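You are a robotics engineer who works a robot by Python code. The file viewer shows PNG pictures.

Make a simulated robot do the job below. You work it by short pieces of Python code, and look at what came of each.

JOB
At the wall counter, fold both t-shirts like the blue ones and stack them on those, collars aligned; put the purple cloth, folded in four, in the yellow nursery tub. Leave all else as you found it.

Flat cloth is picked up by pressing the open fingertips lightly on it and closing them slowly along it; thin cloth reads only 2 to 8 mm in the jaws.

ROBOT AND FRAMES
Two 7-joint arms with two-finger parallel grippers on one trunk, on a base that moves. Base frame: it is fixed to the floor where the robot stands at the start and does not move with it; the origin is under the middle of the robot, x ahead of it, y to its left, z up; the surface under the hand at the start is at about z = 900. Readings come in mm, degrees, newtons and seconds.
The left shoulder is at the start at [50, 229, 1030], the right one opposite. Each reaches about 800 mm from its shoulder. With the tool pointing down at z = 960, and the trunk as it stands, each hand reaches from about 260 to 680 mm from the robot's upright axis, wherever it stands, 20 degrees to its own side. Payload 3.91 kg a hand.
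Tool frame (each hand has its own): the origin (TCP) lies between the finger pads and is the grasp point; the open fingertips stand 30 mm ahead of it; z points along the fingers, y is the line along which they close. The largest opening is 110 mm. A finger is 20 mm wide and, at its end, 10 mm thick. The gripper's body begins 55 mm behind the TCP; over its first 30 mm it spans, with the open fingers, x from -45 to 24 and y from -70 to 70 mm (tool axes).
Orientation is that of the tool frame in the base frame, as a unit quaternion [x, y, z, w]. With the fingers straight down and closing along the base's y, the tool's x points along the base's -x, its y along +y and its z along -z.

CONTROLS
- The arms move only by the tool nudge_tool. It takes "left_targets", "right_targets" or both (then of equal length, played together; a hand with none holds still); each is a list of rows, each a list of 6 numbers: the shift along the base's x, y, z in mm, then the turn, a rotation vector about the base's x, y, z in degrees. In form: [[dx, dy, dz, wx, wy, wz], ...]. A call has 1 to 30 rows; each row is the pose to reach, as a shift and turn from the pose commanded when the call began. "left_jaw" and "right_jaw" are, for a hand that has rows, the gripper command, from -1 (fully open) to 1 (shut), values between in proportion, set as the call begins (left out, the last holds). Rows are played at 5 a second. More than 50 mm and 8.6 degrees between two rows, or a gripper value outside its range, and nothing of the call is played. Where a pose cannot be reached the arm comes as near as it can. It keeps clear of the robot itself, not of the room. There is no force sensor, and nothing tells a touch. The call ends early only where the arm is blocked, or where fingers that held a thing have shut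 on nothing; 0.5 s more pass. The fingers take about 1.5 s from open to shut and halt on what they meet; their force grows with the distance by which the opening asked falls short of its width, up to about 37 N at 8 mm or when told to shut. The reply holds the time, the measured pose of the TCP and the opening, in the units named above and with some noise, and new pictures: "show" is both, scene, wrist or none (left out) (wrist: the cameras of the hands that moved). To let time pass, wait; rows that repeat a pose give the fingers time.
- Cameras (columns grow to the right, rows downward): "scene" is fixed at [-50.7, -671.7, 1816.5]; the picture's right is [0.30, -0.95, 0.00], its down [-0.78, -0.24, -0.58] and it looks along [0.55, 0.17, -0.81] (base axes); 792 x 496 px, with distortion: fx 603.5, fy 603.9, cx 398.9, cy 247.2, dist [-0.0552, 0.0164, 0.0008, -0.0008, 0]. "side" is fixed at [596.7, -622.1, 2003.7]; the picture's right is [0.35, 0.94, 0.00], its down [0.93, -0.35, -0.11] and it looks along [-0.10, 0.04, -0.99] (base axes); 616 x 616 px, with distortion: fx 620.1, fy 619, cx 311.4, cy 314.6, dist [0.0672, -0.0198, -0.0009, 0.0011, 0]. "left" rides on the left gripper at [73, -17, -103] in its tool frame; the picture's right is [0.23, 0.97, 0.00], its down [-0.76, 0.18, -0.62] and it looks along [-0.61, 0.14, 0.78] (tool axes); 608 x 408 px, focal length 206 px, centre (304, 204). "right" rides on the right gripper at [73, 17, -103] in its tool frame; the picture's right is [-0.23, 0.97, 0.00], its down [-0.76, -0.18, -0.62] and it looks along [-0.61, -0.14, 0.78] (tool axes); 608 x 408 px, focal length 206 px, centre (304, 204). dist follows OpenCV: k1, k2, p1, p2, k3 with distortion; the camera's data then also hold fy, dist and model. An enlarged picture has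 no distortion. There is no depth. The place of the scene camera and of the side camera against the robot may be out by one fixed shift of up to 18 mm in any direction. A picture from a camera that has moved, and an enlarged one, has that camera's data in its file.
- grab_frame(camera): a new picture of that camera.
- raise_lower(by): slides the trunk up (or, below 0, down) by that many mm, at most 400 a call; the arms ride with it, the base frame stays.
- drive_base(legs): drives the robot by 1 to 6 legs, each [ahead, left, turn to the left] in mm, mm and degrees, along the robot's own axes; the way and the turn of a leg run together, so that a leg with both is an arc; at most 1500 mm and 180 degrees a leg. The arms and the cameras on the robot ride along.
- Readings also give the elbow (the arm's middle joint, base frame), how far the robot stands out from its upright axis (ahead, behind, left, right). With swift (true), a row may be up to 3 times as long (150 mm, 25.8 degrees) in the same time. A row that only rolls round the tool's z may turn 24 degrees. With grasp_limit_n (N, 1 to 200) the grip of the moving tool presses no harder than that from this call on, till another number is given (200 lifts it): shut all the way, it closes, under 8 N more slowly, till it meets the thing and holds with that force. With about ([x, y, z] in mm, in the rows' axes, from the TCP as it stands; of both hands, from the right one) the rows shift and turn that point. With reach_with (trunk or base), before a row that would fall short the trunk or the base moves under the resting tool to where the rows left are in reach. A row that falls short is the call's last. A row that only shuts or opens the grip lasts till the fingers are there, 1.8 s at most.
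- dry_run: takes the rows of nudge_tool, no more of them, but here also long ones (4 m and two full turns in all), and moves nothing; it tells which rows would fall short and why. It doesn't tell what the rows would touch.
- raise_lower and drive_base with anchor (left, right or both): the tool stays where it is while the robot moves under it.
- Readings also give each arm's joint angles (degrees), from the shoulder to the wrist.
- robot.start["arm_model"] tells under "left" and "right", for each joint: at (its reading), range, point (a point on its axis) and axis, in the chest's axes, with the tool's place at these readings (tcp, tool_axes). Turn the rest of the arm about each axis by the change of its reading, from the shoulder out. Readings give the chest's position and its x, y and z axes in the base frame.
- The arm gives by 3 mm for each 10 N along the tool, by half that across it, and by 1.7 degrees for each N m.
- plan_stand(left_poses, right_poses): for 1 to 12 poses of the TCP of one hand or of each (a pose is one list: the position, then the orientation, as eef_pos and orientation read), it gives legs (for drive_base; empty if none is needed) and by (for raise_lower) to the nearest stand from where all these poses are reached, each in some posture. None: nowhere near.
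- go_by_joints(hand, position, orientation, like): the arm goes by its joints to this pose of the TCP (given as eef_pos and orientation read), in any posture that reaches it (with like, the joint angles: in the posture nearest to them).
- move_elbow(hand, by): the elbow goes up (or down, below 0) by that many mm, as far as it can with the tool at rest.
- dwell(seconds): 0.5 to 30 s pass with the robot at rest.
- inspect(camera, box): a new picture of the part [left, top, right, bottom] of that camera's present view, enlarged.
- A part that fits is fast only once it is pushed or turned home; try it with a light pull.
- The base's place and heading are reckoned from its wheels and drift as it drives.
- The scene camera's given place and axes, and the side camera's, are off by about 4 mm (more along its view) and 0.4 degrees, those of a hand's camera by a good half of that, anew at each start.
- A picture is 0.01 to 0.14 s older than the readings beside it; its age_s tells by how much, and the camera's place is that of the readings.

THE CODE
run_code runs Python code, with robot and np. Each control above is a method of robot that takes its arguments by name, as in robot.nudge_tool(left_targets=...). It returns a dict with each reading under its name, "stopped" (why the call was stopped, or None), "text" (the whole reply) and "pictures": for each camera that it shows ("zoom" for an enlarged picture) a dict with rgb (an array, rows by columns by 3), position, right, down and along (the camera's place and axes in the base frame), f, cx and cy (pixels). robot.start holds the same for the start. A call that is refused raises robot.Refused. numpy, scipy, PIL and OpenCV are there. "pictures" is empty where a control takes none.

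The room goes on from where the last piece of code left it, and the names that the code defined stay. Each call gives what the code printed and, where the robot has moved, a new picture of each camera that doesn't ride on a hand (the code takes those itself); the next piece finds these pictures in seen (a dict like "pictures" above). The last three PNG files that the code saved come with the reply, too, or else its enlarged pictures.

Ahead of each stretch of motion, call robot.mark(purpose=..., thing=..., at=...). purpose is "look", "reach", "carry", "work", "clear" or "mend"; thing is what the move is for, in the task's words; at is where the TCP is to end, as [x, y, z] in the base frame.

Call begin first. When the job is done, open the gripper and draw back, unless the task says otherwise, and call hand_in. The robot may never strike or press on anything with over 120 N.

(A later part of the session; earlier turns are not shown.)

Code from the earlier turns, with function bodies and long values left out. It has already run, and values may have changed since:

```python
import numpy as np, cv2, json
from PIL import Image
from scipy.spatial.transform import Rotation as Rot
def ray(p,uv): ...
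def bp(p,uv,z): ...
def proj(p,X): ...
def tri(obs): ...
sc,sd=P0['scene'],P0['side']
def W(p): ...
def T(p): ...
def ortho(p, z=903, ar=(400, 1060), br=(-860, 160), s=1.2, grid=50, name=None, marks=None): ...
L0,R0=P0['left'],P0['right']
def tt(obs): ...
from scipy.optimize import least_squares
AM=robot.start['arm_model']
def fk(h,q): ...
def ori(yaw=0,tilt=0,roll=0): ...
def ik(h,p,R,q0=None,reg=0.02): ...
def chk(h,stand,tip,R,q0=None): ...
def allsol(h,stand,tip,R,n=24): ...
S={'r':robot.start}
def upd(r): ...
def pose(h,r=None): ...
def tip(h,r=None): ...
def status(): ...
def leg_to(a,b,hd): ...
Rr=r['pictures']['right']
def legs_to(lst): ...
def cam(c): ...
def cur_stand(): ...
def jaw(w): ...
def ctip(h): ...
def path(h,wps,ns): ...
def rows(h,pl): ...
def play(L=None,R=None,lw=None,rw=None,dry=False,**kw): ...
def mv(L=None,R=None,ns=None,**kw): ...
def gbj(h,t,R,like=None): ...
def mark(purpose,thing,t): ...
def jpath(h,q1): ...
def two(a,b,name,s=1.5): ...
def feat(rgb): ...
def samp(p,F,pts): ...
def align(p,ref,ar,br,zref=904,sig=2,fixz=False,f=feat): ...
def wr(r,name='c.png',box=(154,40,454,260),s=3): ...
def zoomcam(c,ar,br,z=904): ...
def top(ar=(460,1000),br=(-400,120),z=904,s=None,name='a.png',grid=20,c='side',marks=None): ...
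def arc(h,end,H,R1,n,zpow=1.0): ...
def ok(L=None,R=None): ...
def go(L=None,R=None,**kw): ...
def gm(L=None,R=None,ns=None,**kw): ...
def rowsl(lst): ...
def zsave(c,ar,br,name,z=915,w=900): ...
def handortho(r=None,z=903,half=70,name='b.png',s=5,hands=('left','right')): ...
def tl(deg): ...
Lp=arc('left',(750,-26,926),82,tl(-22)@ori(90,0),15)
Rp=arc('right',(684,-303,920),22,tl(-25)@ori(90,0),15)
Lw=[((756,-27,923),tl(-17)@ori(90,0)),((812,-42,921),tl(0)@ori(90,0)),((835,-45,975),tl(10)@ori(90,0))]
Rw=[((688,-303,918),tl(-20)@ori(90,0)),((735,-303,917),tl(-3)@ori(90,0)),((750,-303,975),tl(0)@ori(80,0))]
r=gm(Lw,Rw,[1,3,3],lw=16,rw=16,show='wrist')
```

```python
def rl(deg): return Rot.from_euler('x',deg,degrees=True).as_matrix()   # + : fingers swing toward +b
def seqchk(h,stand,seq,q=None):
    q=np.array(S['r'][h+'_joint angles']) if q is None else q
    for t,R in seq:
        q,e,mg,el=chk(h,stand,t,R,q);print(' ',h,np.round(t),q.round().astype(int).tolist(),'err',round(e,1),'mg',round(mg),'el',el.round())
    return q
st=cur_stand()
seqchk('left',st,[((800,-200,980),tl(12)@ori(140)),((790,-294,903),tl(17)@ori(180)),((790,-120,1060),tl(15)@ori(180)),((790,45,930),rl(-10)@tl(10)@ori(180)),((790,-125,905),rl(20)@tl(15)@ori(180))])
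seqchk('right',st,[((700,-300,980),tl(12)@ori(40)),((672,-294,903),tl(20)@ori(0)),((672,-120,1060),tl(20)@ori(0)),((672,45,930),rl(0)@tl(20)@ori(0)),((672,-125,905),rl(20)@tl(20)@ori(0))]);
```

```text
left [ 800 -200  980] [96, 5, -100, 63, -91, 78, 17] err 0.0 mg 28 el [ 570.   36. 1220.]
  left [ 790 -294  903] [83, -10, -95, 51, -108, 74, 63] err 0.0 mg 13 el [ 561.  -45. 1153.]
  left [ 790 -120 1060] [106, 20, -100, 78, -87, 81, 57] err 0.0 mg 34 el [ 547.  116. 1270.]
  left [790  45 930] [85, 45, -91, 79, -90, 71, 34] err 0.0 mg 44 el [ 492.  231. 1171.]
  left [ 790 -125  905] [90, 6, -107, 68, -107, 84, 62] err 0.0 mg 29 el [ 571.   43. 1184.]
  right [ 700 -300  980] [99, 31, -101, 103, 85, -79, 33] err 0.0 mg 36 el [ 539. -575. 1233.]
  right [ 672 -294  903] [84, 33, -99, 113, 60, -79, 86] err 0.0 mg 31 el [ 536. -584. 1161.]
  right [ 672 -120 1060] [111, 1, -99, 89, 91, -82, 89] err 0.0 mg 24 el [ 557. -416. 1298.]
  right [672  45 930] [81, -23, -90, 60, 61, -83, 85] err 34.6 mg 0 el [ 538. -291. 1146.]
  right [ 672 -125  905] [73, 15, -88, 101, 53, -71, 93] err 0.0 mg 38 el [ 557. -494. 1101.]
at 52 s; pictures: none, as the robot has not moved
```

```python
mark('reach','orange t-shirt',(790,-294,903))
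RLh=tl(16)@ori(180);RRh=tl(14)@ori(0)
Lw=[((820,-130,985),tl(13)@ori(135)),((793,-294,945),RLh)]
Rw=[((690,-300,972),tl(12)@ori(25)),((674,-294,945),RRh)]
r=gm(Lw,Rw,[7,7],lw=34,rw=34,show='wrist');handortho(r,z=907)
```

```text
left tip [ 792.7 -294.4  945.6] err [-0.3 -0.5  0.6] w 33.8 q [101, -14, -120, 50, -74, 65, 61]
right tip [ 673.3 -294.   944.5] err [-0.7  0.1 -0.5] w 34.0 q [112, 26, -122, 110, 87, -62, 84]
at 56 s; pictures: scene, side, b.png
```

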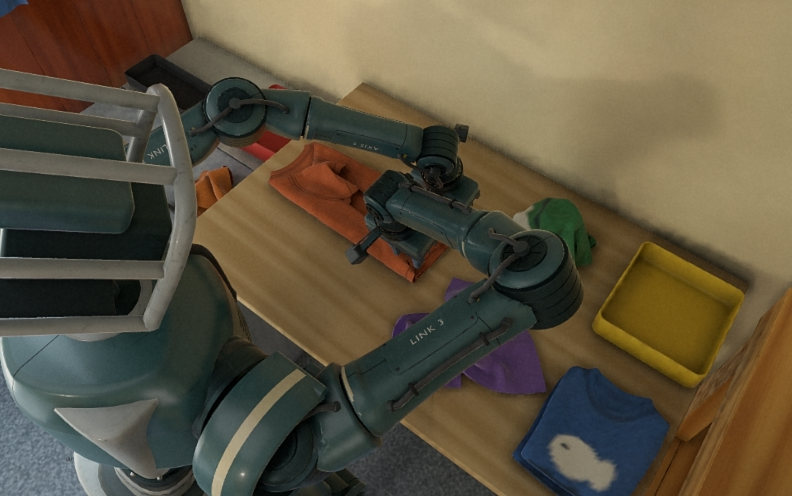

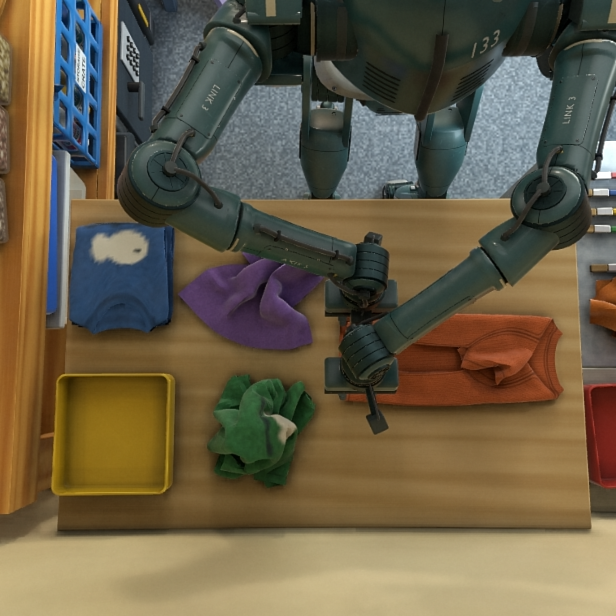

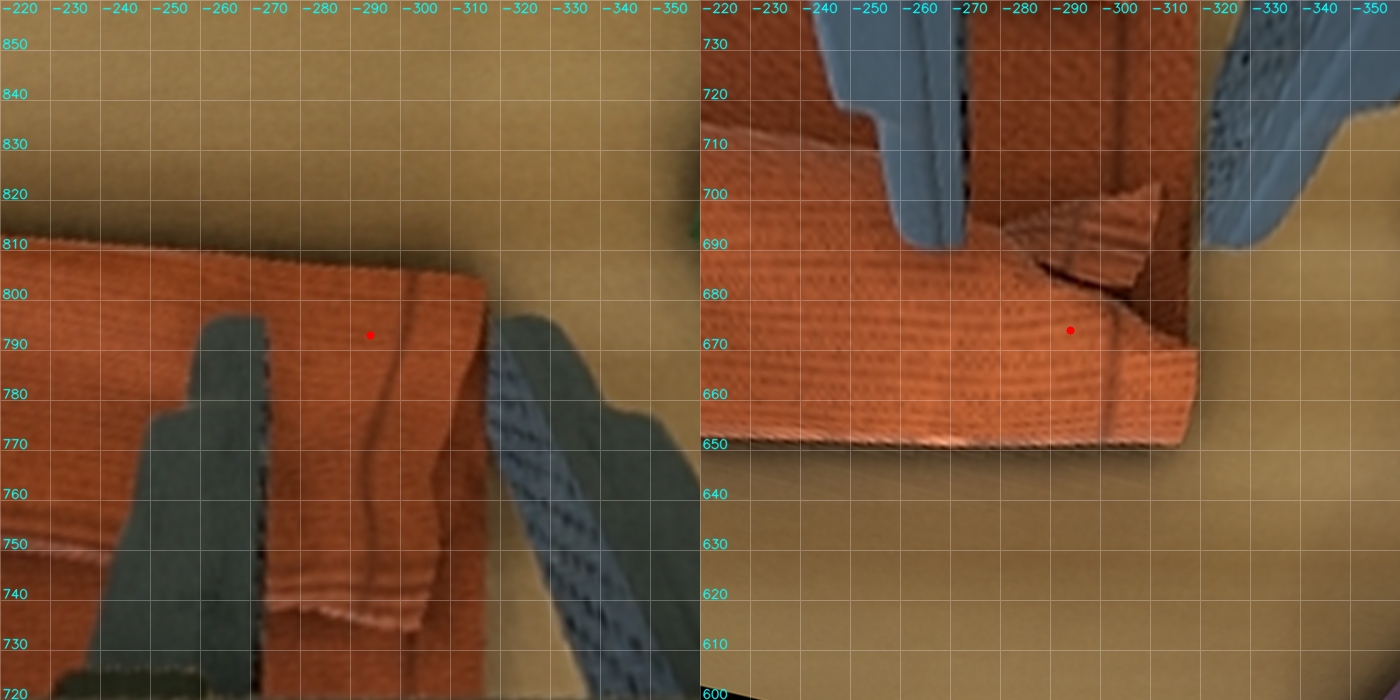

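```python
r=gm([((795,-293,914),None),((795,-293,902.5),None)],[((672,-293,915),None),((672,-293,903.5),None)],[3,2])
```

```text
left tip [ 794.6 -292.7  904.3] err [-0.5  0.3  1.8] w 33.8 q [95, -15, -121, 47, -79, 62, 61]
right tip [ 671.9 -292.8  906.8] err [-0.3  0.3  3.3] w 34.0 q [108, 24, -125, 109, 81, -58, 87]
at 57 s; pictures: scene, side
```

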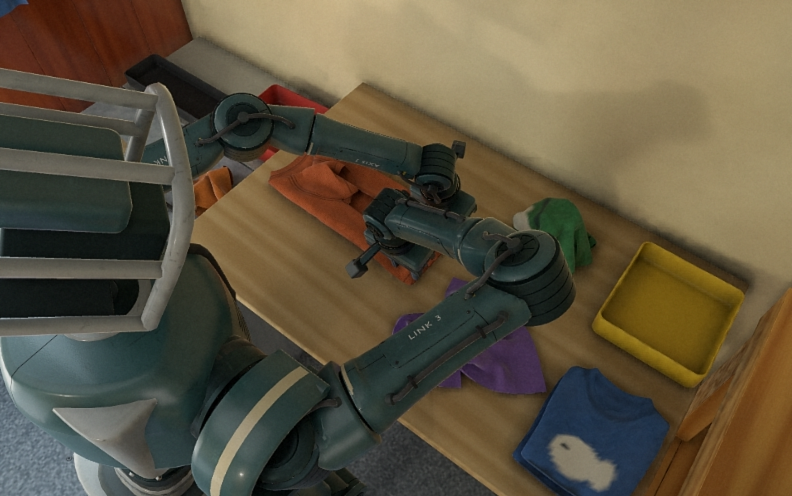

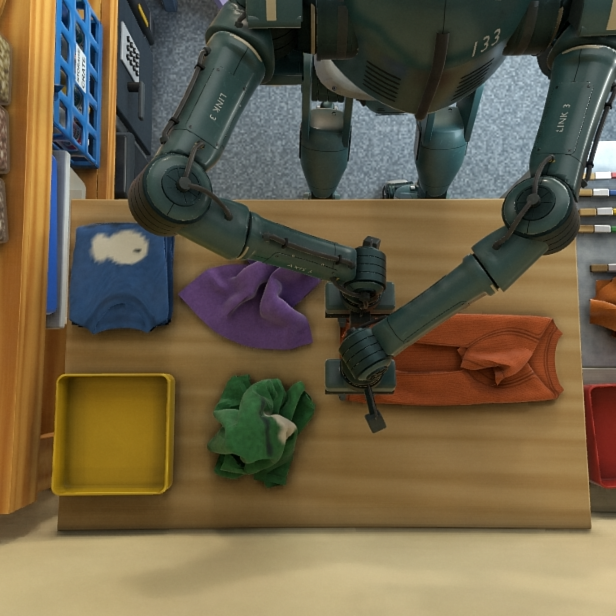

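```python
r=gm([((795,-293,902.5),None)],[((672,-293,904.5),None)],[5],lw=0,rw=0,grasp_limit_n=35,show='wrist');wr(r)
top();
```

```text
left tip [ 794.1 -293.1  904.2] err [-0.9 -0.1  1.7] w 3.2 q [95, -15, -120, 47, -79, 62, 61]
right tip [ 671.7 -292.5  906.8] err [-0.4  0.7  2.3] w 6.0 q [108, 24, -125, 109, 82, -58, 87]
at 63 s; pictures: scene, side, c.png, a.png
```

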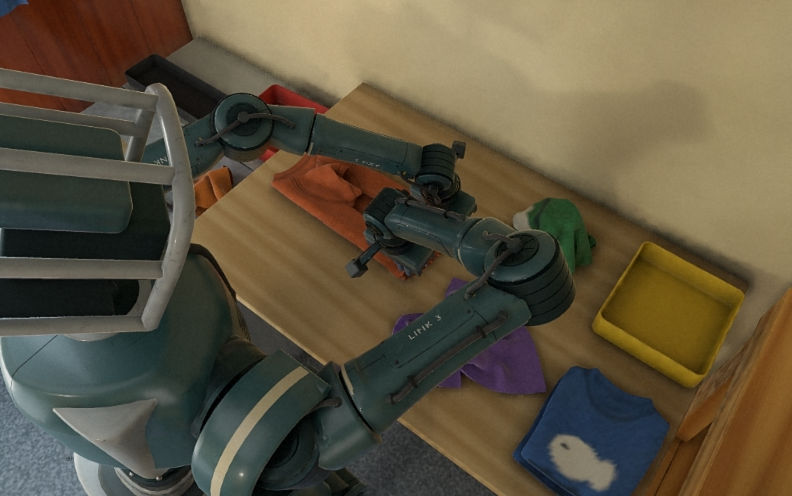

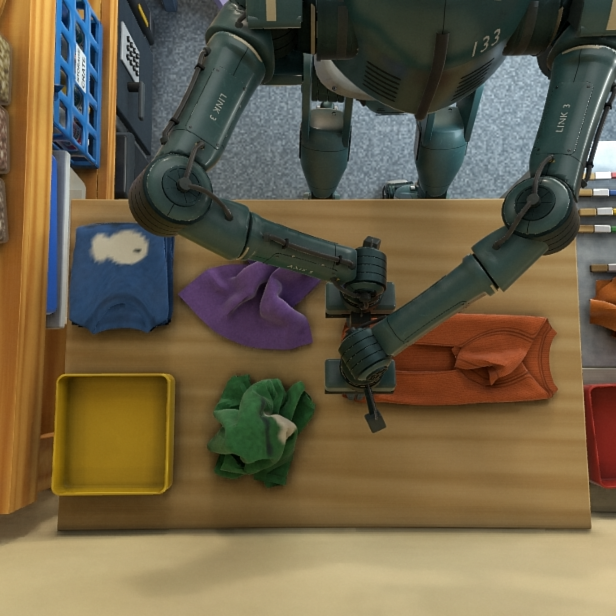

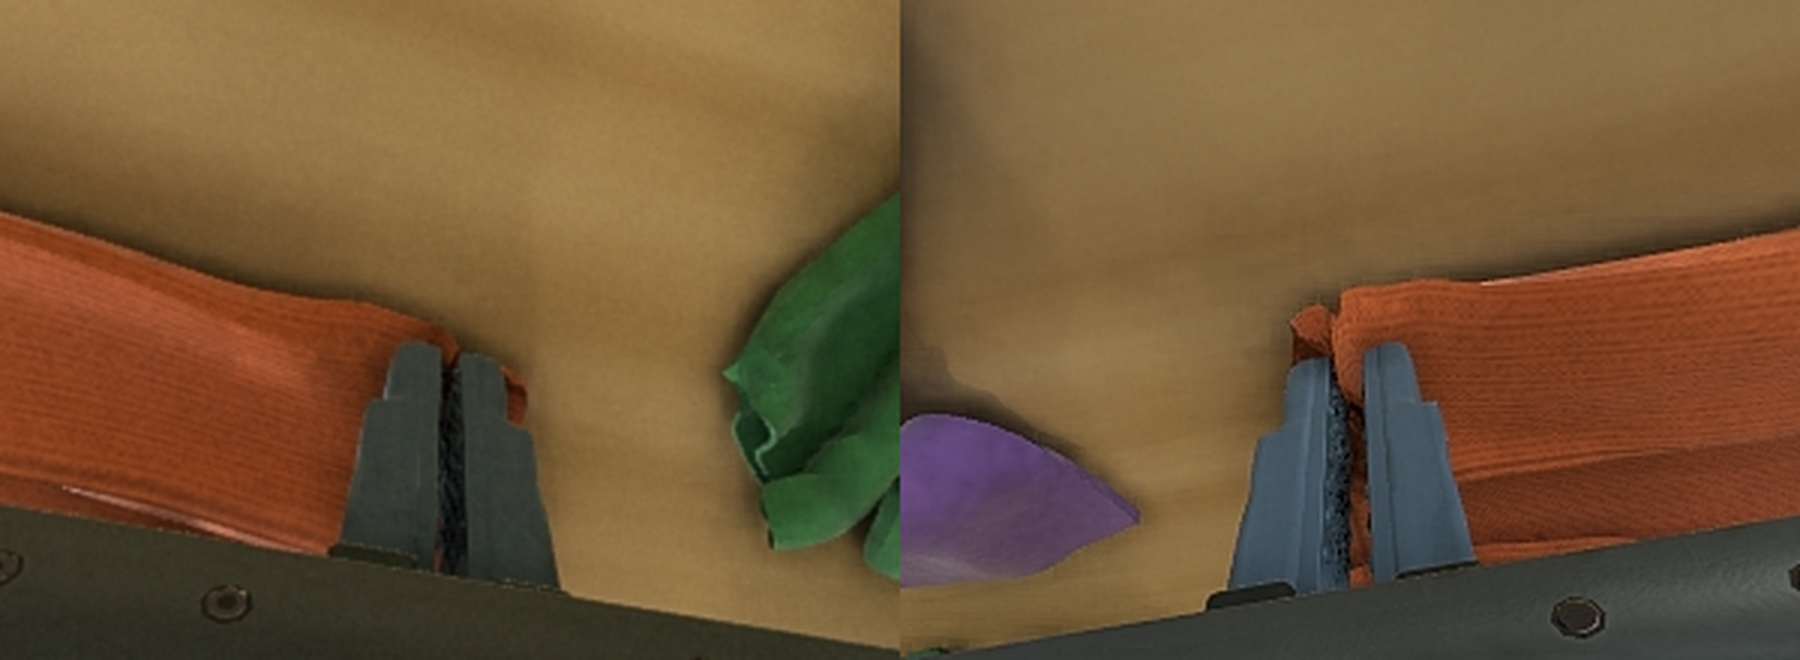

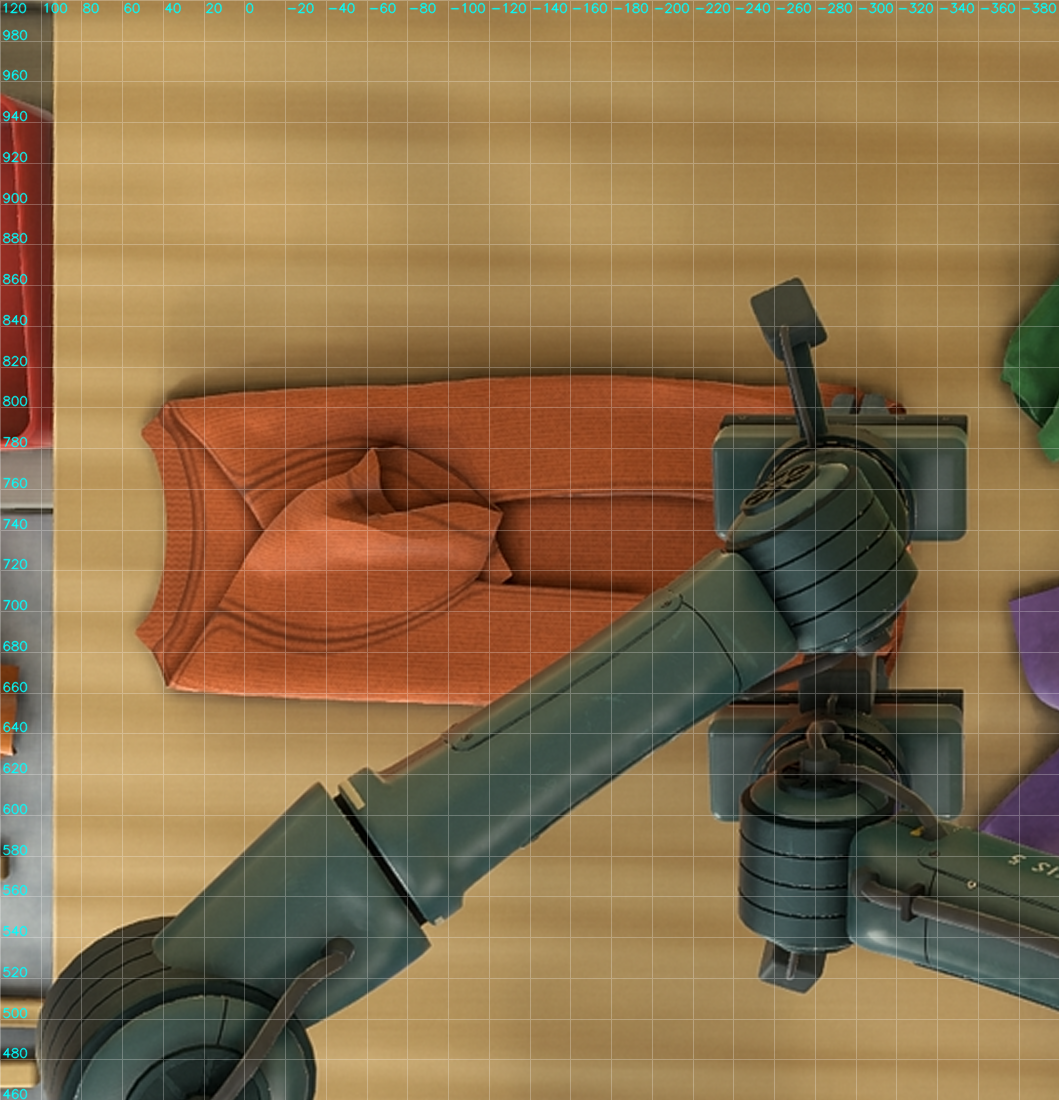

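```python
mark('work','orange t-shirt',(799,6,930))
Lp=arc('left',(799,6,932),88,rl(4)@tl(14)@ori(180),18,zpow=0.9);Rp=arc('right',(676,6,932),88,rl(10)@tl(14)@ori(0),18,zpow=0.9)
r=go(Lp,Rp,grasp_limit_n=200,show='wrist');wr(r,box=(104,0,504,260),s=2.3)
top();
```

```text
left tip [798.8   6.  932.6] err [-0.2 -0.   0.6] w 3.2 q [107, 29, -126, 82, -84, 59, 48]
right tip [675.5   6.2 931.2] err [-0.6  0.4 -0.8] w 3.2 q [99, -20, -112, 63, 95, -61, 86]
at 67 s; pictures: scene, side, c.png, a.png
```

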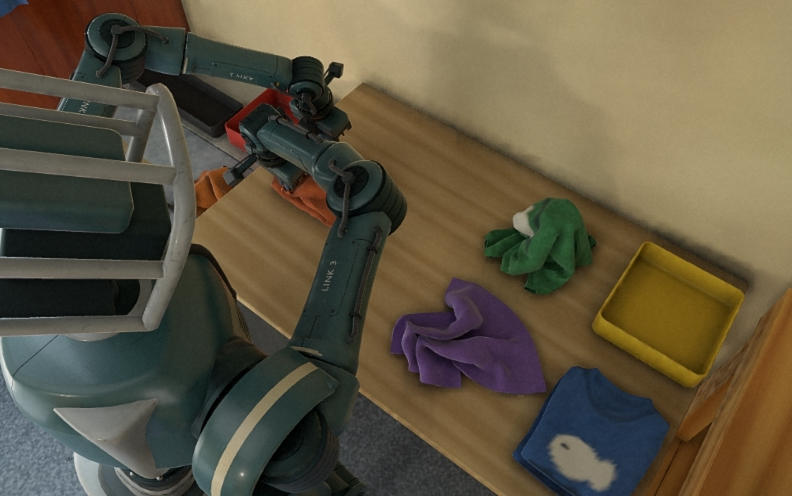

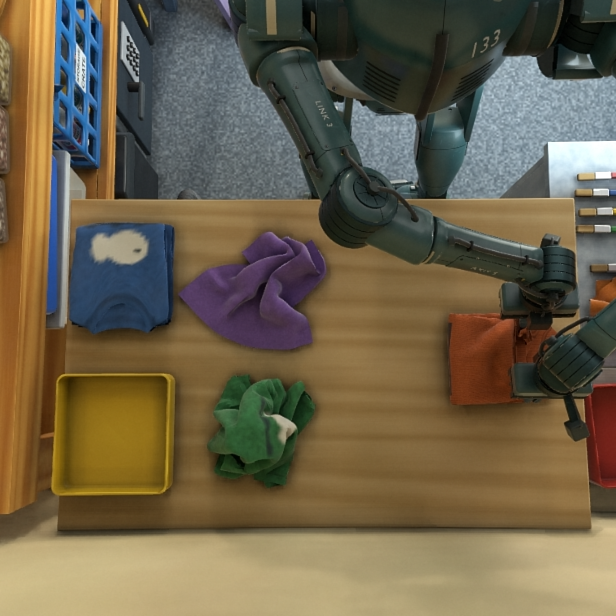

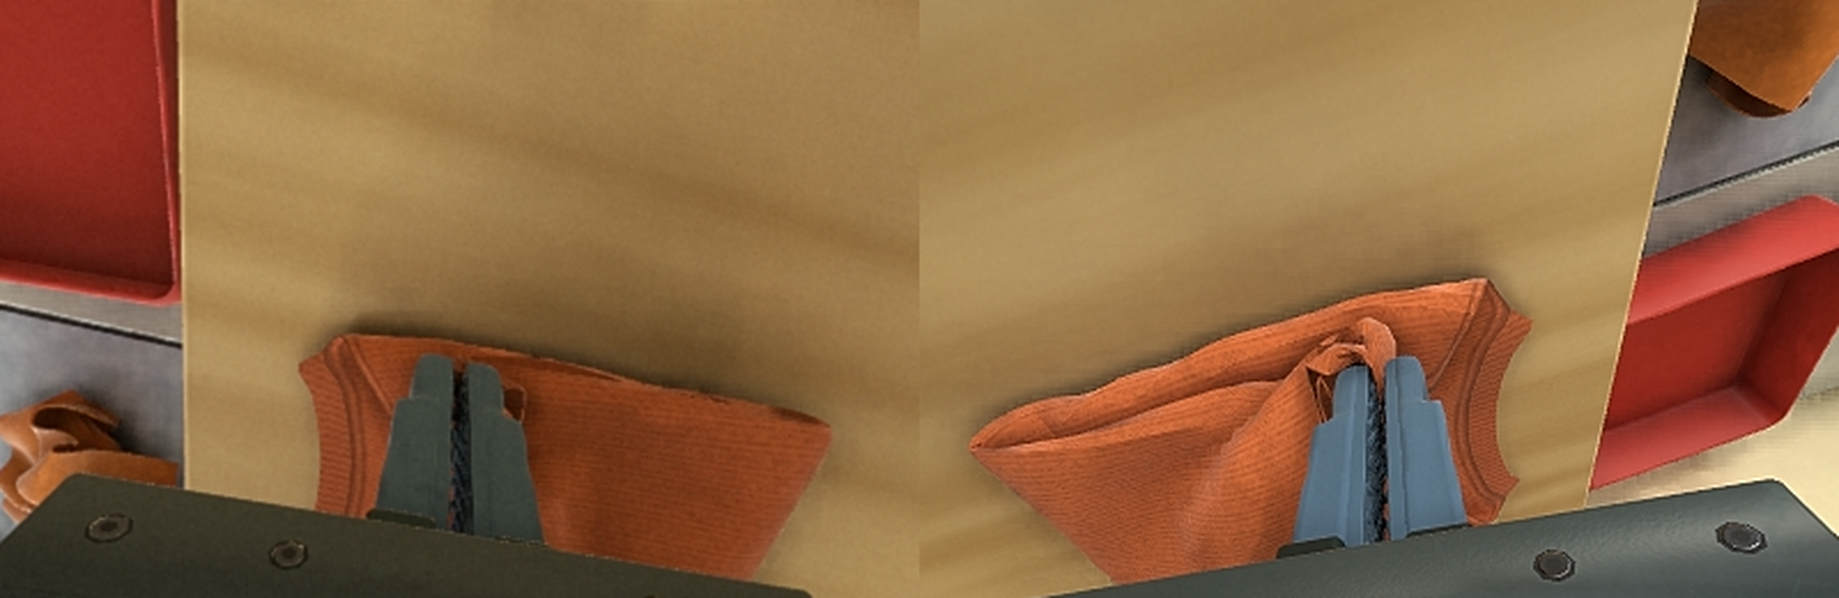

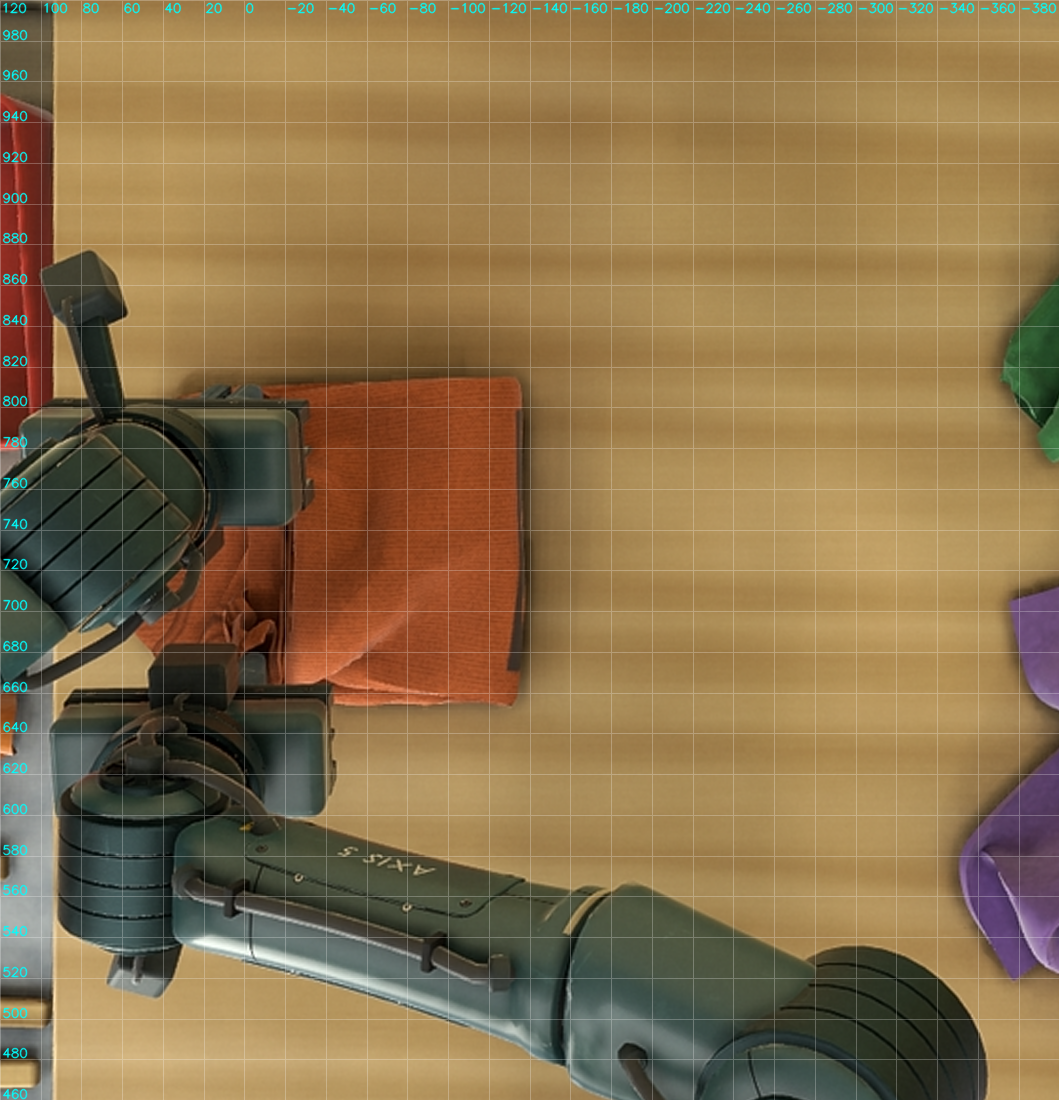

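```python
mark('clear','orange t-shirt',(799,60,985))
Lw=[((799,9,927),None),((799,62,921),rl(8)@tl(14)@ori(180)),((799,50,985),rl(10)@tl(14)@ori(180)),((799,-60,1010),rl(10)@tl(14)@ori(180))]
Rw=[((676,9,927),rl(11)@tl(14)@ori(0)),((676,62,921),rl(25)@tl(14)@ori(0)),((676,50,985),rl(22)@tl(14)@ori(0)),((676,-60,1010),rl(12)@tl(14)@ori(0))]
r=gm(Lw,Rw,[1,3,2,4],lw=20,rw=20,show='wrist');wr(r,box=(0,0,608,260),s=1.5)
top();
```

```text
left tip [ 798.3  -58.9 1010.4] err [-0.6  1.1  0.4] w 20.2 q [112, 19, -119, 77, -82, 74, 52]
right tip [ 675.7  -58.9 1009.8] err [-0.5  1.2 -0.2] w 20.4 q [109, -4, -107, 82, 98, -62, 88]
at 70 s; pictures: scene, side, c.png, a.png
```

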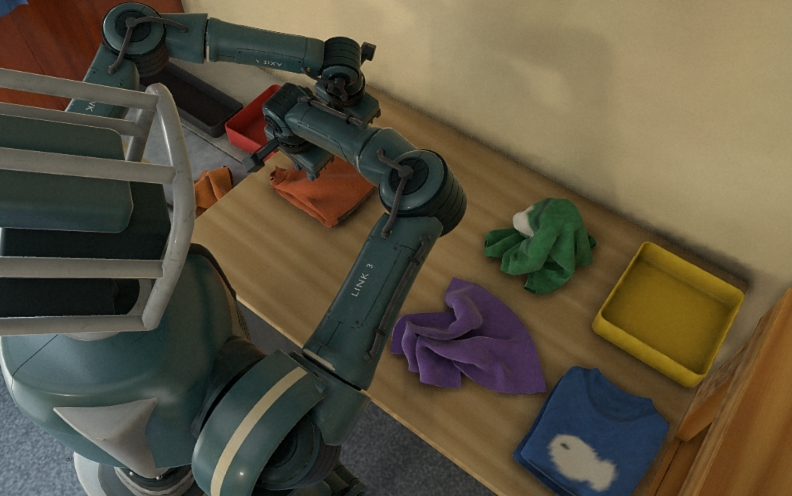

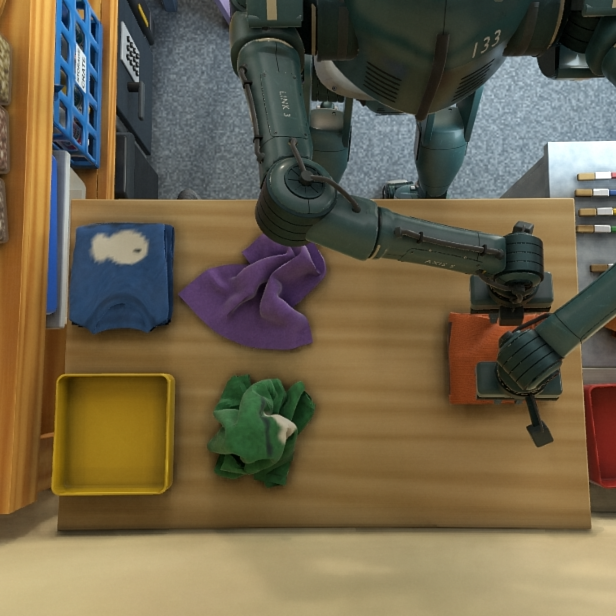

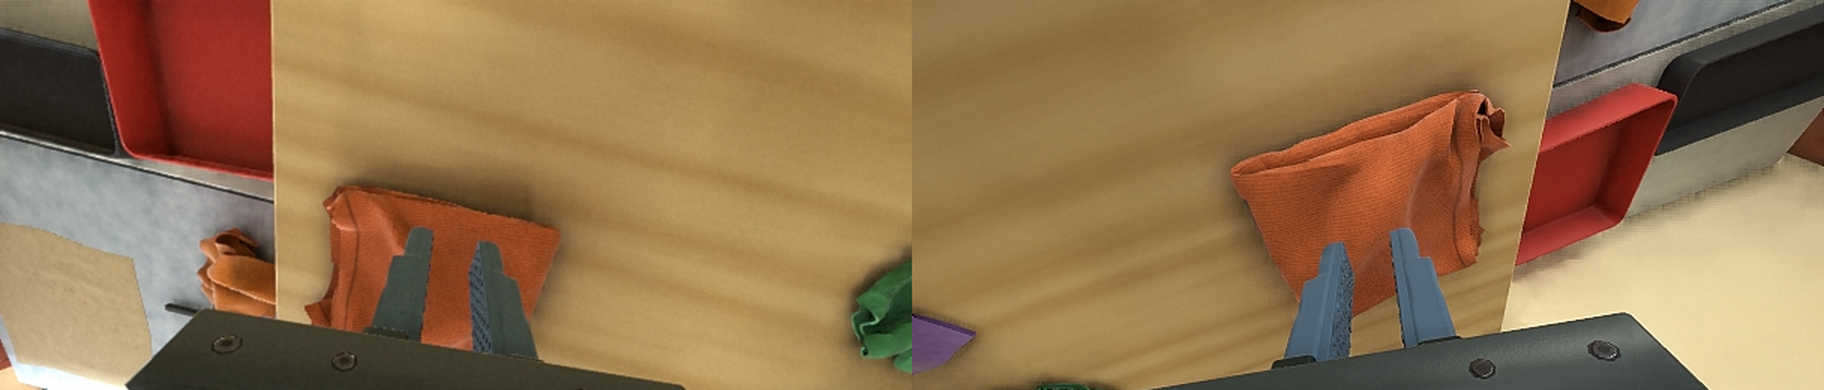

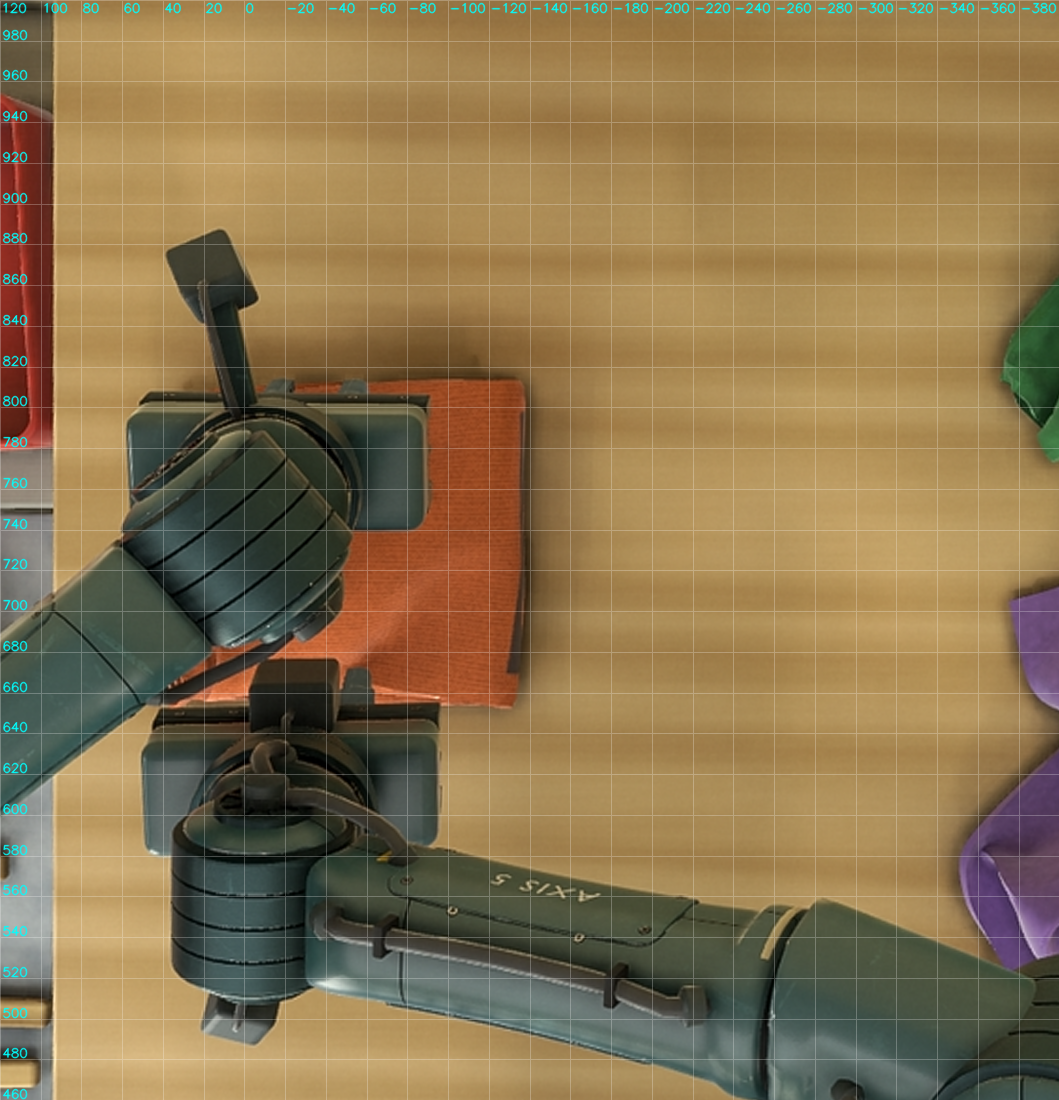

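```python
zl=robot.inspect(camera='left',box=[190,100,400,240])['pictures']['zoom'];zr=robot.inspect(camera='right',box=[200,45,410,215])['pictures']['zoom']
two(zl['rgb'],zr['rgb'],'c.png')
ims=[]
for p in(r['pictures']['left'],r['pictures']['right']):
    ortho(p,z=918,ar=(620,840),br=(-160,100),s=3,grid=20,name='a.png');ims.append(np.array(Image.open('a.png')))
Image.fromarray(np.hstack(ims)).save('a.png')
for px in [(152,60),(150,153),(157,178),(157,197),(187,195),(238,33)]: print(px,T(bp(sd,px,0)).round())
print('hose1',tt([(R0,(87+95,8)),(Rr,(200,4))]),'hose2',tt([(R0,(234,22)),(Rr,(250,14))]))
for px in [(234,22),(237,2)]:print(T(bp(R0,px,15)).round())
for px in [(250,14),(253,1)]:print(T(bp(Rr,px,15)).round())
```

```text
(152, 60) [-303. -909.   -0.]
(150, 153) [  16. -911.    0.]
(157, 178) [ 101. -886.    0.]
(157, 197) [ 166. -885.    0.]
(187, 195) [ 159. -787.    0.]
(238, 33) [-398. -622.    0.]
hose1 (array([ 385.3, -811.8,   28.9]), [18.6, 18.6]) hose2 (array([ 413.3, -533.2,  295.7]), [14.7, 14.7])
[ 421. -598.   15.]
[ 357. -580.   15.]
[ 385. -597.   15.]
[ 339. -579.   15.]
at 70 s; pictures: c.png, a.png
```

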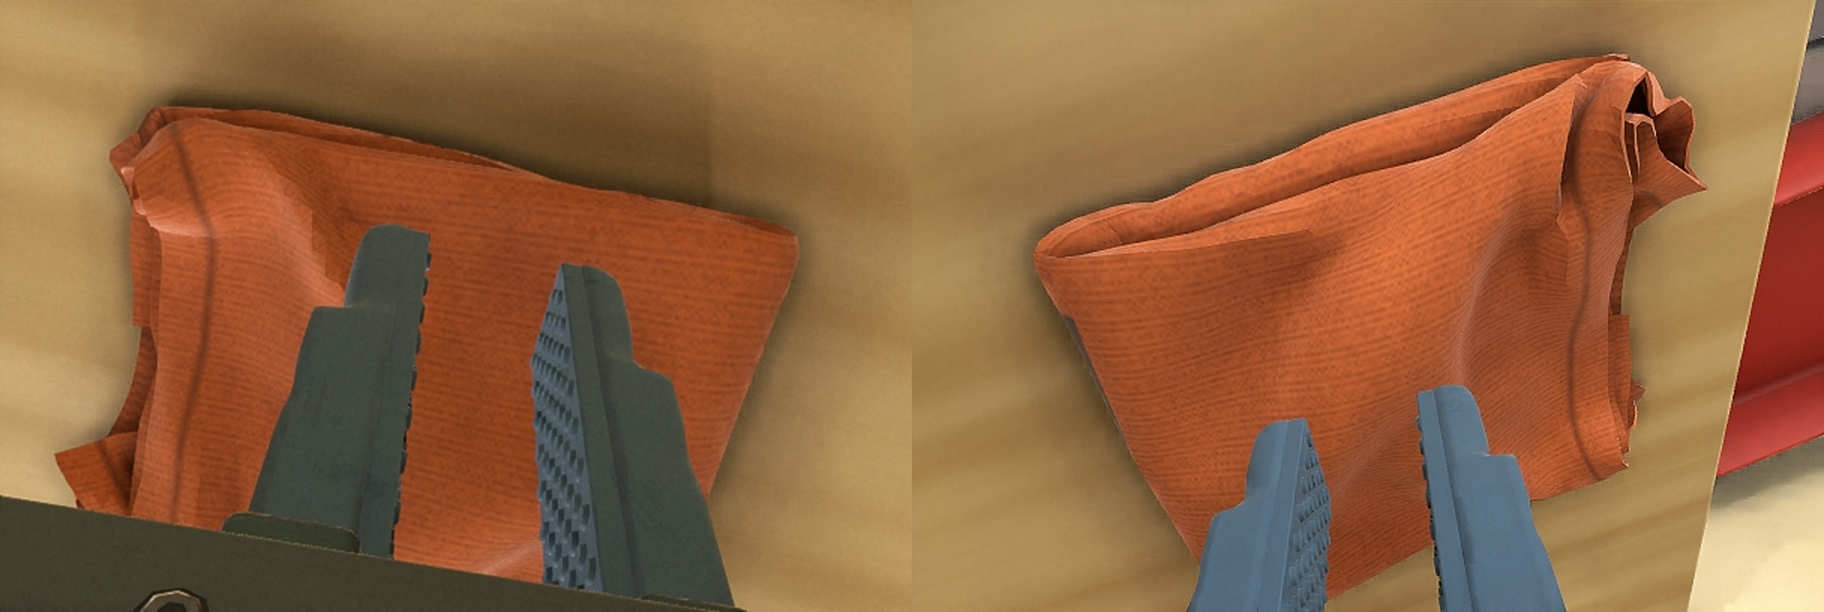

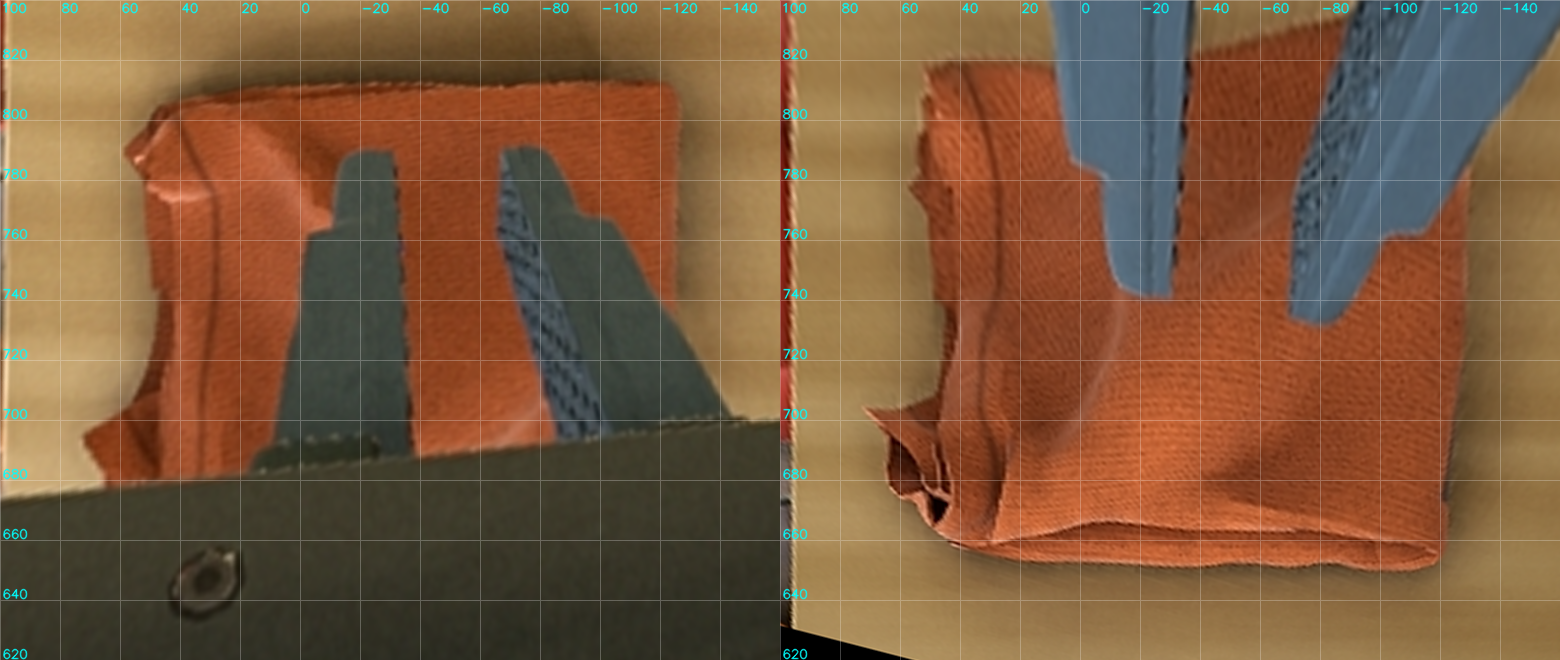

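```python
qL=seqchk('left',st,[((795,-122,905),rl(20)@ori(180)),((780,-150,1150),ori(200))])
qR=seqchk('right',st,[((672,-122,905),rl(20)@ori(0)),((672,-150,1150),ori(20))])
for stand in [(150,-300,-45,1190),(130,-340,-35,1190),(100,-380,-25,1190)]:
    print(stand)
    for h,b,y,q in(('left',-637,270,qL),('right',-760,90,qR)):
        seqchk(h,stand,[((650,b+100,1170),tl(20)@ori(y-20)),((705,b,1150),tl(30)@ori(y)),((600,b,1050),tl(40)@ori(y)),((500,b,955),tl(45)@ori(y)),((450,b,1000),tl(45)@ori(y))],q)
```

```text
left [ 795 -122  905] [88, -3, -107, 42, -93, 91, 45] err 0.0 mg 20 el [ 569.   -9. 1175.]
  left [ 780 -150 1150] [117, 3, -110, 47, -58, 96, 60] err 0.0 mg 19 el [ 540.   26. 1327.]
  right [ 672 -122  905] [80, 13, -92, 85, 87, -66, 72] err 0.0 mg 36 el [ 569. -478. 1139.]
  right [ 672 -150 1150] [120, 1, -100, 68, 121, -93, 46] err 0.0 mg 22 el [ 536. -417. 1343.]
(150, -300, -45, 1190)
  left [ 650 -537 1170] [135, 26, -121, 88, -70, 87, 165] err 0.0 mg 7 el [ 579. -237. 1387.]
  left [ 705 -637 1150] [132, -1, -147, 60, -54, 72, 172] err 2.0 mg 0 el [ 508. -354. 1385.]
  left [ 600 -637 1050] [126, -12, -147, 58, -53, 73, 172] err 103.5 mg 0 el [ 472. -408. 1351.]
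  left [ 500 -637  955] [111, -23, -147, 46, -55, 77, 172] err 175.2 mg 0 el [ 445. -456. 1274.]
  left [ 450 -637 1000] [158, -23, -147, 98, -24, 47, 172] err 168.0 mg 0 el [ 340. -351. 1444.]
  right [ 650 -660 1170] [110, -15, -89, 25, 104, -86, -73] err 0.1 mg 8 el [ 289. -623. 1292.]
  right [ 705 -760 1150] [103, -16, -81, 8, 97, -72, -111] err 30.3 mg 6 el [ 298. -623. 1261.]
  right [ 600 -760 1050] [94, -13, -29, 2, 52, -70, -126] err 88.1 mg 0 el [ 290. -653. 1227.]
  right [ 500 -760  955] [82, -4, 57, 2, -21, -69, -147] err 166.2 mg 0 el [ 246. -711. 1155.]
  right [ 450 -760 1000] [88, 0, 81, 2, -44, -80, -148] err 200.3 mg 0 el [ 227. -731. 1180.]
(130, -340, -35, 1190)
  left [ 650 -537 1170] [132, 20, -117, 82, -70, 86, 158] err 0.0 mg 14 el [ 541. -238. 1380.]
  left [ 705 -637 1150] [116, 3, -109, 54, -89, 88, 172] err 0.0 mg 0 el [ 534. -343. 1318.]
  left [ 600 -637 1050] [70, -2, -59, 79, -163, 115, 172] err 30.3 mg 0 el [ 526. -372. 1092.]
  left [ 500 -637  955] [61, -6, -66, 83, -164, 115, 172] err 93.5 mg 0 el [ 498. -377. 1049.]
  left [ 450 -637 1000] [64, -12, -66, 79, -164, 115, 172] err 119.3 mg 0 el [ 479. -406. 1068.]
  right [ 650 -660 1170] [112, 0, -93, 47, 103, -83, -57] err 0.0 mg 23 el [ 287. -706. 1304.]
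  right [ 705 -760 1150] [104, -8, -83, 14, 95, -75, -103] err 0.2 mg 12 el [ 316. -676. 1265.]
  right [ 600 -760 1050] [86, 33, -79, 88, 72, -61, -69] err 0.0 mg 54 el [ 171. -837. 1174.]
  right [ 500 -760  955] [66, 53, -76, 112, 54, -50, -60] err 0.0 mg 32 el [  60. -856. 1112.]
  right [ 450 -760 1000] [67, 62, -71, 123, 60, -54, -61] err 0.0 mg 21 el [  12. -860. 1134.]
(100, -380, -25, 1190)
  left [ 650 -537 1170] [126, 14, -112, 73, -73, 86, 148] err 0.0 mg 24 el [ 493. -248. 1365.]
  left [ 705 -637 1150] [110, -6, -99, 40, -98, 88, 160] err 0.0 mg 12 el [ 482. -363. 1291.]
  left [ 600 -637 1050] [73, -5, -63, 80, -158, 114, 172] err 0.0 mg 0 el [ 491. -360. 1107.]
  left [ 500 -637  955] [61, -8, -69, 86, -164, 115, 172] err 66.4 mg 0 el [ 461. -362. 1048.]
  left [ 450 -637 1000] [63, -12, -69, 86, -164, 115, 172] err 90.3 mg 0 el [ 452. -382. 1059.]
  right [ 650 -660 1170] [113, 8, -95, 54, 102, -83, -48] err 0.0 mg 31 el [ 297. -752. 1309.]
  right [ 705 -760 1150] [104, 10, -87, 40, 91, -74, -84] err 0.0 mg 33 el [ 304. -768. 1265.]
  right [ 600 -760 1050] [87, 42, -81, 96, 68, -62, -57] err 0.0 mg 48 el [ 188. -886. 1182.]
  right [ 500 -760  955] [66, 60, -77, 120, 46, -53, -46] err 0.0 mg 24 el [  84. -910. 1123.]
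  right [ 450 -760 1000] [67, 69, -72, 131, 52, -57, -47] err 0.0 mg 13 el [  38. -916. 1146.]
at 70 s; pictures: none, as the robot has not moved
```

```python
def ik(h,p,R,q0=None,reg=0.02,elz=None):
    m=AM[h];rg=np.array(m['range']);q0=np.array(q0 if q0 is not None else m['at'],float)
    mid=rg.mean(1);hw=(rg[:,1]-rg[:,0])/2
    def f(q):
        pp,RR,pts=fk(h,q)
        return np.r_[pp-p,Rot.from_matrix(RR@R.T).as_rotvec()*300,reg*(q-q0)*0.2,1.5*((q-mid)/hw)**5,0.03*(q[2]+112)]
    s=least_squares(f,np.clip(q0,rg[:,0]+1,rg[:,1]-1),bounds=(rg[:,0],rg[:,1]),max_nfev=80)
    e=f(s.x);return s.x,np.linalg.norm(e[:6]),np.min(np.minimum(s.x-rg[:,0],rg[:,1]-s.x))
qLf=seqchk('left',st,[((795,-122,965),rl(20)@ori(180)),((795,-122,905),rl(20)@ori(180)),((780,-150,1150),ori(200))],np.array([112,19,-119,77,98,-74,-128.]))
for stand in [(120,-320,-38,1190),(170,-290,-42,1190),(140,-320,-33,1190)]:
    print(stand)
    for h,b,y,q in(('left',-637,270,qLf),('right',-760,90,qR)):
        seqchk(h,stand,[((650,b+100,1170),tl(20)@ori(y-20)),((705,b,1150),tl(35)@ori(y)),((600,b,1050),tl(40)@ori(y)),((500,b,955),tl(40)@ori(y)),((460,b,1000),tl(35)@ori(y))],q)
```

```text
left [ 795 -122  965] [96, -2, -111, 45, 95, -94, -135] err 0.0 mg 21 el [ 569.   -4. 1218.]
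  left [ 795 -122  905] [89, -3, -109, 42, 89, -90, -135] err 0.0 mg 20 el [ 569.  -10. 1178.]
  left [ 780 -150 1150] [117, 4, -108, 47, 120, -97, -120] err 0.0 mg 18 el [ 542.   27. 1324.]
(120, -320, -38, 1190)
  left [ 650 -537 1170] [127, 23, -111, 79, 104, -91, -22] err 0.0 mg 24 el [ 552. -238. 1359.]
  left [ 705 -637 1150] [115, 5, -110, 54, 85, -87, -6] err 0.0 mg 28 el [ 528. -341. 1314.]
  left [ 600 -637 1050] [110, 3, -112, 80, 77, -89, 23] err 0.0 mg 26 el [ 530. -354. 1290.]
  left [ 500 -637  955] [100, -7, -112, 86, 71, -93, 41] err 0.0 mg 16 el [ 506. -399. 1234.]
  left [ 460 -637 1000] [109, -9, -110, 88, 84, -92, 42] err 0.0 mg 14 el [ 489. -400. 1281.]
  right [ 650 -660 1170] [113, -10, -104, 29, 116, -82, -69] err 0.0 mg 13 el [ 283. -646. 1306.]
  right [ 705 -760 1150] [104, -12, -102, 8, 117, -68, -109] err 8.6 mg 6 el [ 298. -646. 1260.]
  right [ 600 -760 1050] [104, 27, -107, 79, 94, -43, -74] err 0.0 mg 40 el [ 163. -799. 1253.]
  right [ 500 -760  955] [94, 44, -107, 102, 70, -39, -59] err 0.0 mg 40 el [  78. -836. 1200.]
  right [ 460 -760 1000] [102, 50, -107, 108, 80, -48, -64] err 0.0 mg 36 el [  48. -838. 1229.]
(170, -290, -42, 1190)
  left [ 650 -537 1170] [129, 22, -112, 85, 106, -92, -12] err 0.0 mg 23 el [ 599. -237. 1370.]
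  left [ 705 -637 1150] [117, 4, -111, 60, 87, -90, 2] err 0.0 mg 25 el [ 572. -336. 1325.]
  left [ 600 -637 1050] [112, -1, -113, 80, 81, -92, 29] err 0.0 mg 22 el [ 560. -365. 1297.]
  left [ 500 -637  955] [99, -12, -112, 81, 74, -96, 45] err 0.0 mg 11 el [ 527. -412. 1230.]
  left [ 460 -637 1000] [108, -14, -109, 83, 86, -95, 45] err 0.0 mg 9 el [ 510. -412. 1274.]
  right [ 650 -660 1170] [116, -1, -104, 46, 117, -79, -66] err 0.0 mg 22 el [ 279. -662. 1323.]
  right [ 705 -760 1150] [107, -3, -103, 24, 119, -66, -106] err 0.0 mg 20 el [ 299. -665. 1274.]
  right [ 600 -760 1050] [104, 30, -107, 82, 97, -43, -79] err 0.0 mg 40 el [ 161. -778. 1253.]
  right [ 500 -760  955] [94, 48, -107, 103, 76, -37, -69] err 0.0 mg 40 el [  71. -804. 1199.]
  right [ 460 -760 1000] [102, 54, -107, 109, 85, -47, -74] err 0.0 mg 35 el [  40. -802. 1226.]
(140, -320, -33, 1190)
  left [ 650 -537 1170] [127, 15, -111, 77, 106, -89, -22] err 0.0 mg 26 el [ 549. -238. 1365.]
  left [ 705 -637 1150] [114, -4, -109, 49, 86, -87, -7] err 0.0 mg 19 el [ 523. -342. 1311.]
  left [ 600 -637 1050] [110, -5, -110, 76, 77, -89, 22] err 0.0 mg 18 el [ 526. -352. 1287.]
  left [ 500 -637  955] [97, -14, -109, 81, 68, -95, 39] err 0.0 mg 9 el [ 505. -392. 1219.]
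  left [ 460 -637 1000] [106, -16, -106, 83, 81, -94, 40] err 0.0 mg 7 el [ 489. -395. 1267.]
  right [ 650 -660 1170] [117, 7, -105, 53, 115, -78, -58] err 0.0 mg 30 el [ 281. -704. 1328.]
  right [ 705 -760 1150] [109, 10, -105, 42, 113, -62, -93] err 0.0 mg 33 el [ 283. -729. 1288.]
  right [ 600 -760 1050] [105, 39, -107, 90, 87, -45, -67] err 0.0 mg 40 el [ 167. -823. 1252.]
  right [ 500 -760  955] [94, 56, -107, 111, 65, -40, -56] err 0.0 mg 33 el [  81. -849. 1196.]
  right [ 460 -760 1000] [103, 62, -107, 117, 77, -50, -62] err 0.0 mg 27 el [  49. -848. 1220.]
at 70 s; pictures: none, as the robot has not moved
```

```python
mark('reach','orange t-shirt',(795,-120,903))
RLp=rl(8)@tl(3)@ori(180);RRp=rl(8)@tl(3)@ori(0)
q,e,mg,el=chk('left',st,(796,-120,975),RLp,qLf);print(q.round(),e)
jpath('left',q)
try:
    gbj('left',(796,-120,975),RLp,like=q)
except robot.Refused as ex: print('refused',ex)
```

```text
[  99.    8. -109.   58.   99.  -84. -132.] 0.0033730572227814266
   [ 792.  -65. 1039.] [ 0.24  0.17 -0.96] el [ 541.  111. 1291.]
   [ 789. -197. 1054.] [ 0.19 -0.48 -0.86] el [ 547.  102. 1283.]
   [ 831. -270. 1126.] [ 0.37 -0.81 -0.46] el [ 552.   92. 1274.]
   [ 904. -252. 1173.] [ 0.72 -0.67 -0.19] el [ 557.   82. 1264.]
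   [ 946. -183. 1141.] [ 0.91 -0.26 -0.33] el [ 561.   73. 1254.]
   [ 907. -129. 1058.] [ 0.67  0.07 -0.74] el [ 564.   63. 1245.]
   [ 794. -124. 1003.] [ 0.05  0.14 -0.99] el [ 567.   53. 1234.]
left tip [ 796.  -119.4  974.6] err [ 0.   0.6 -0.4] q [ 100.    8. -109.   58.  100.  -84. -133.]
at 75 s; pictures: scene, side
```

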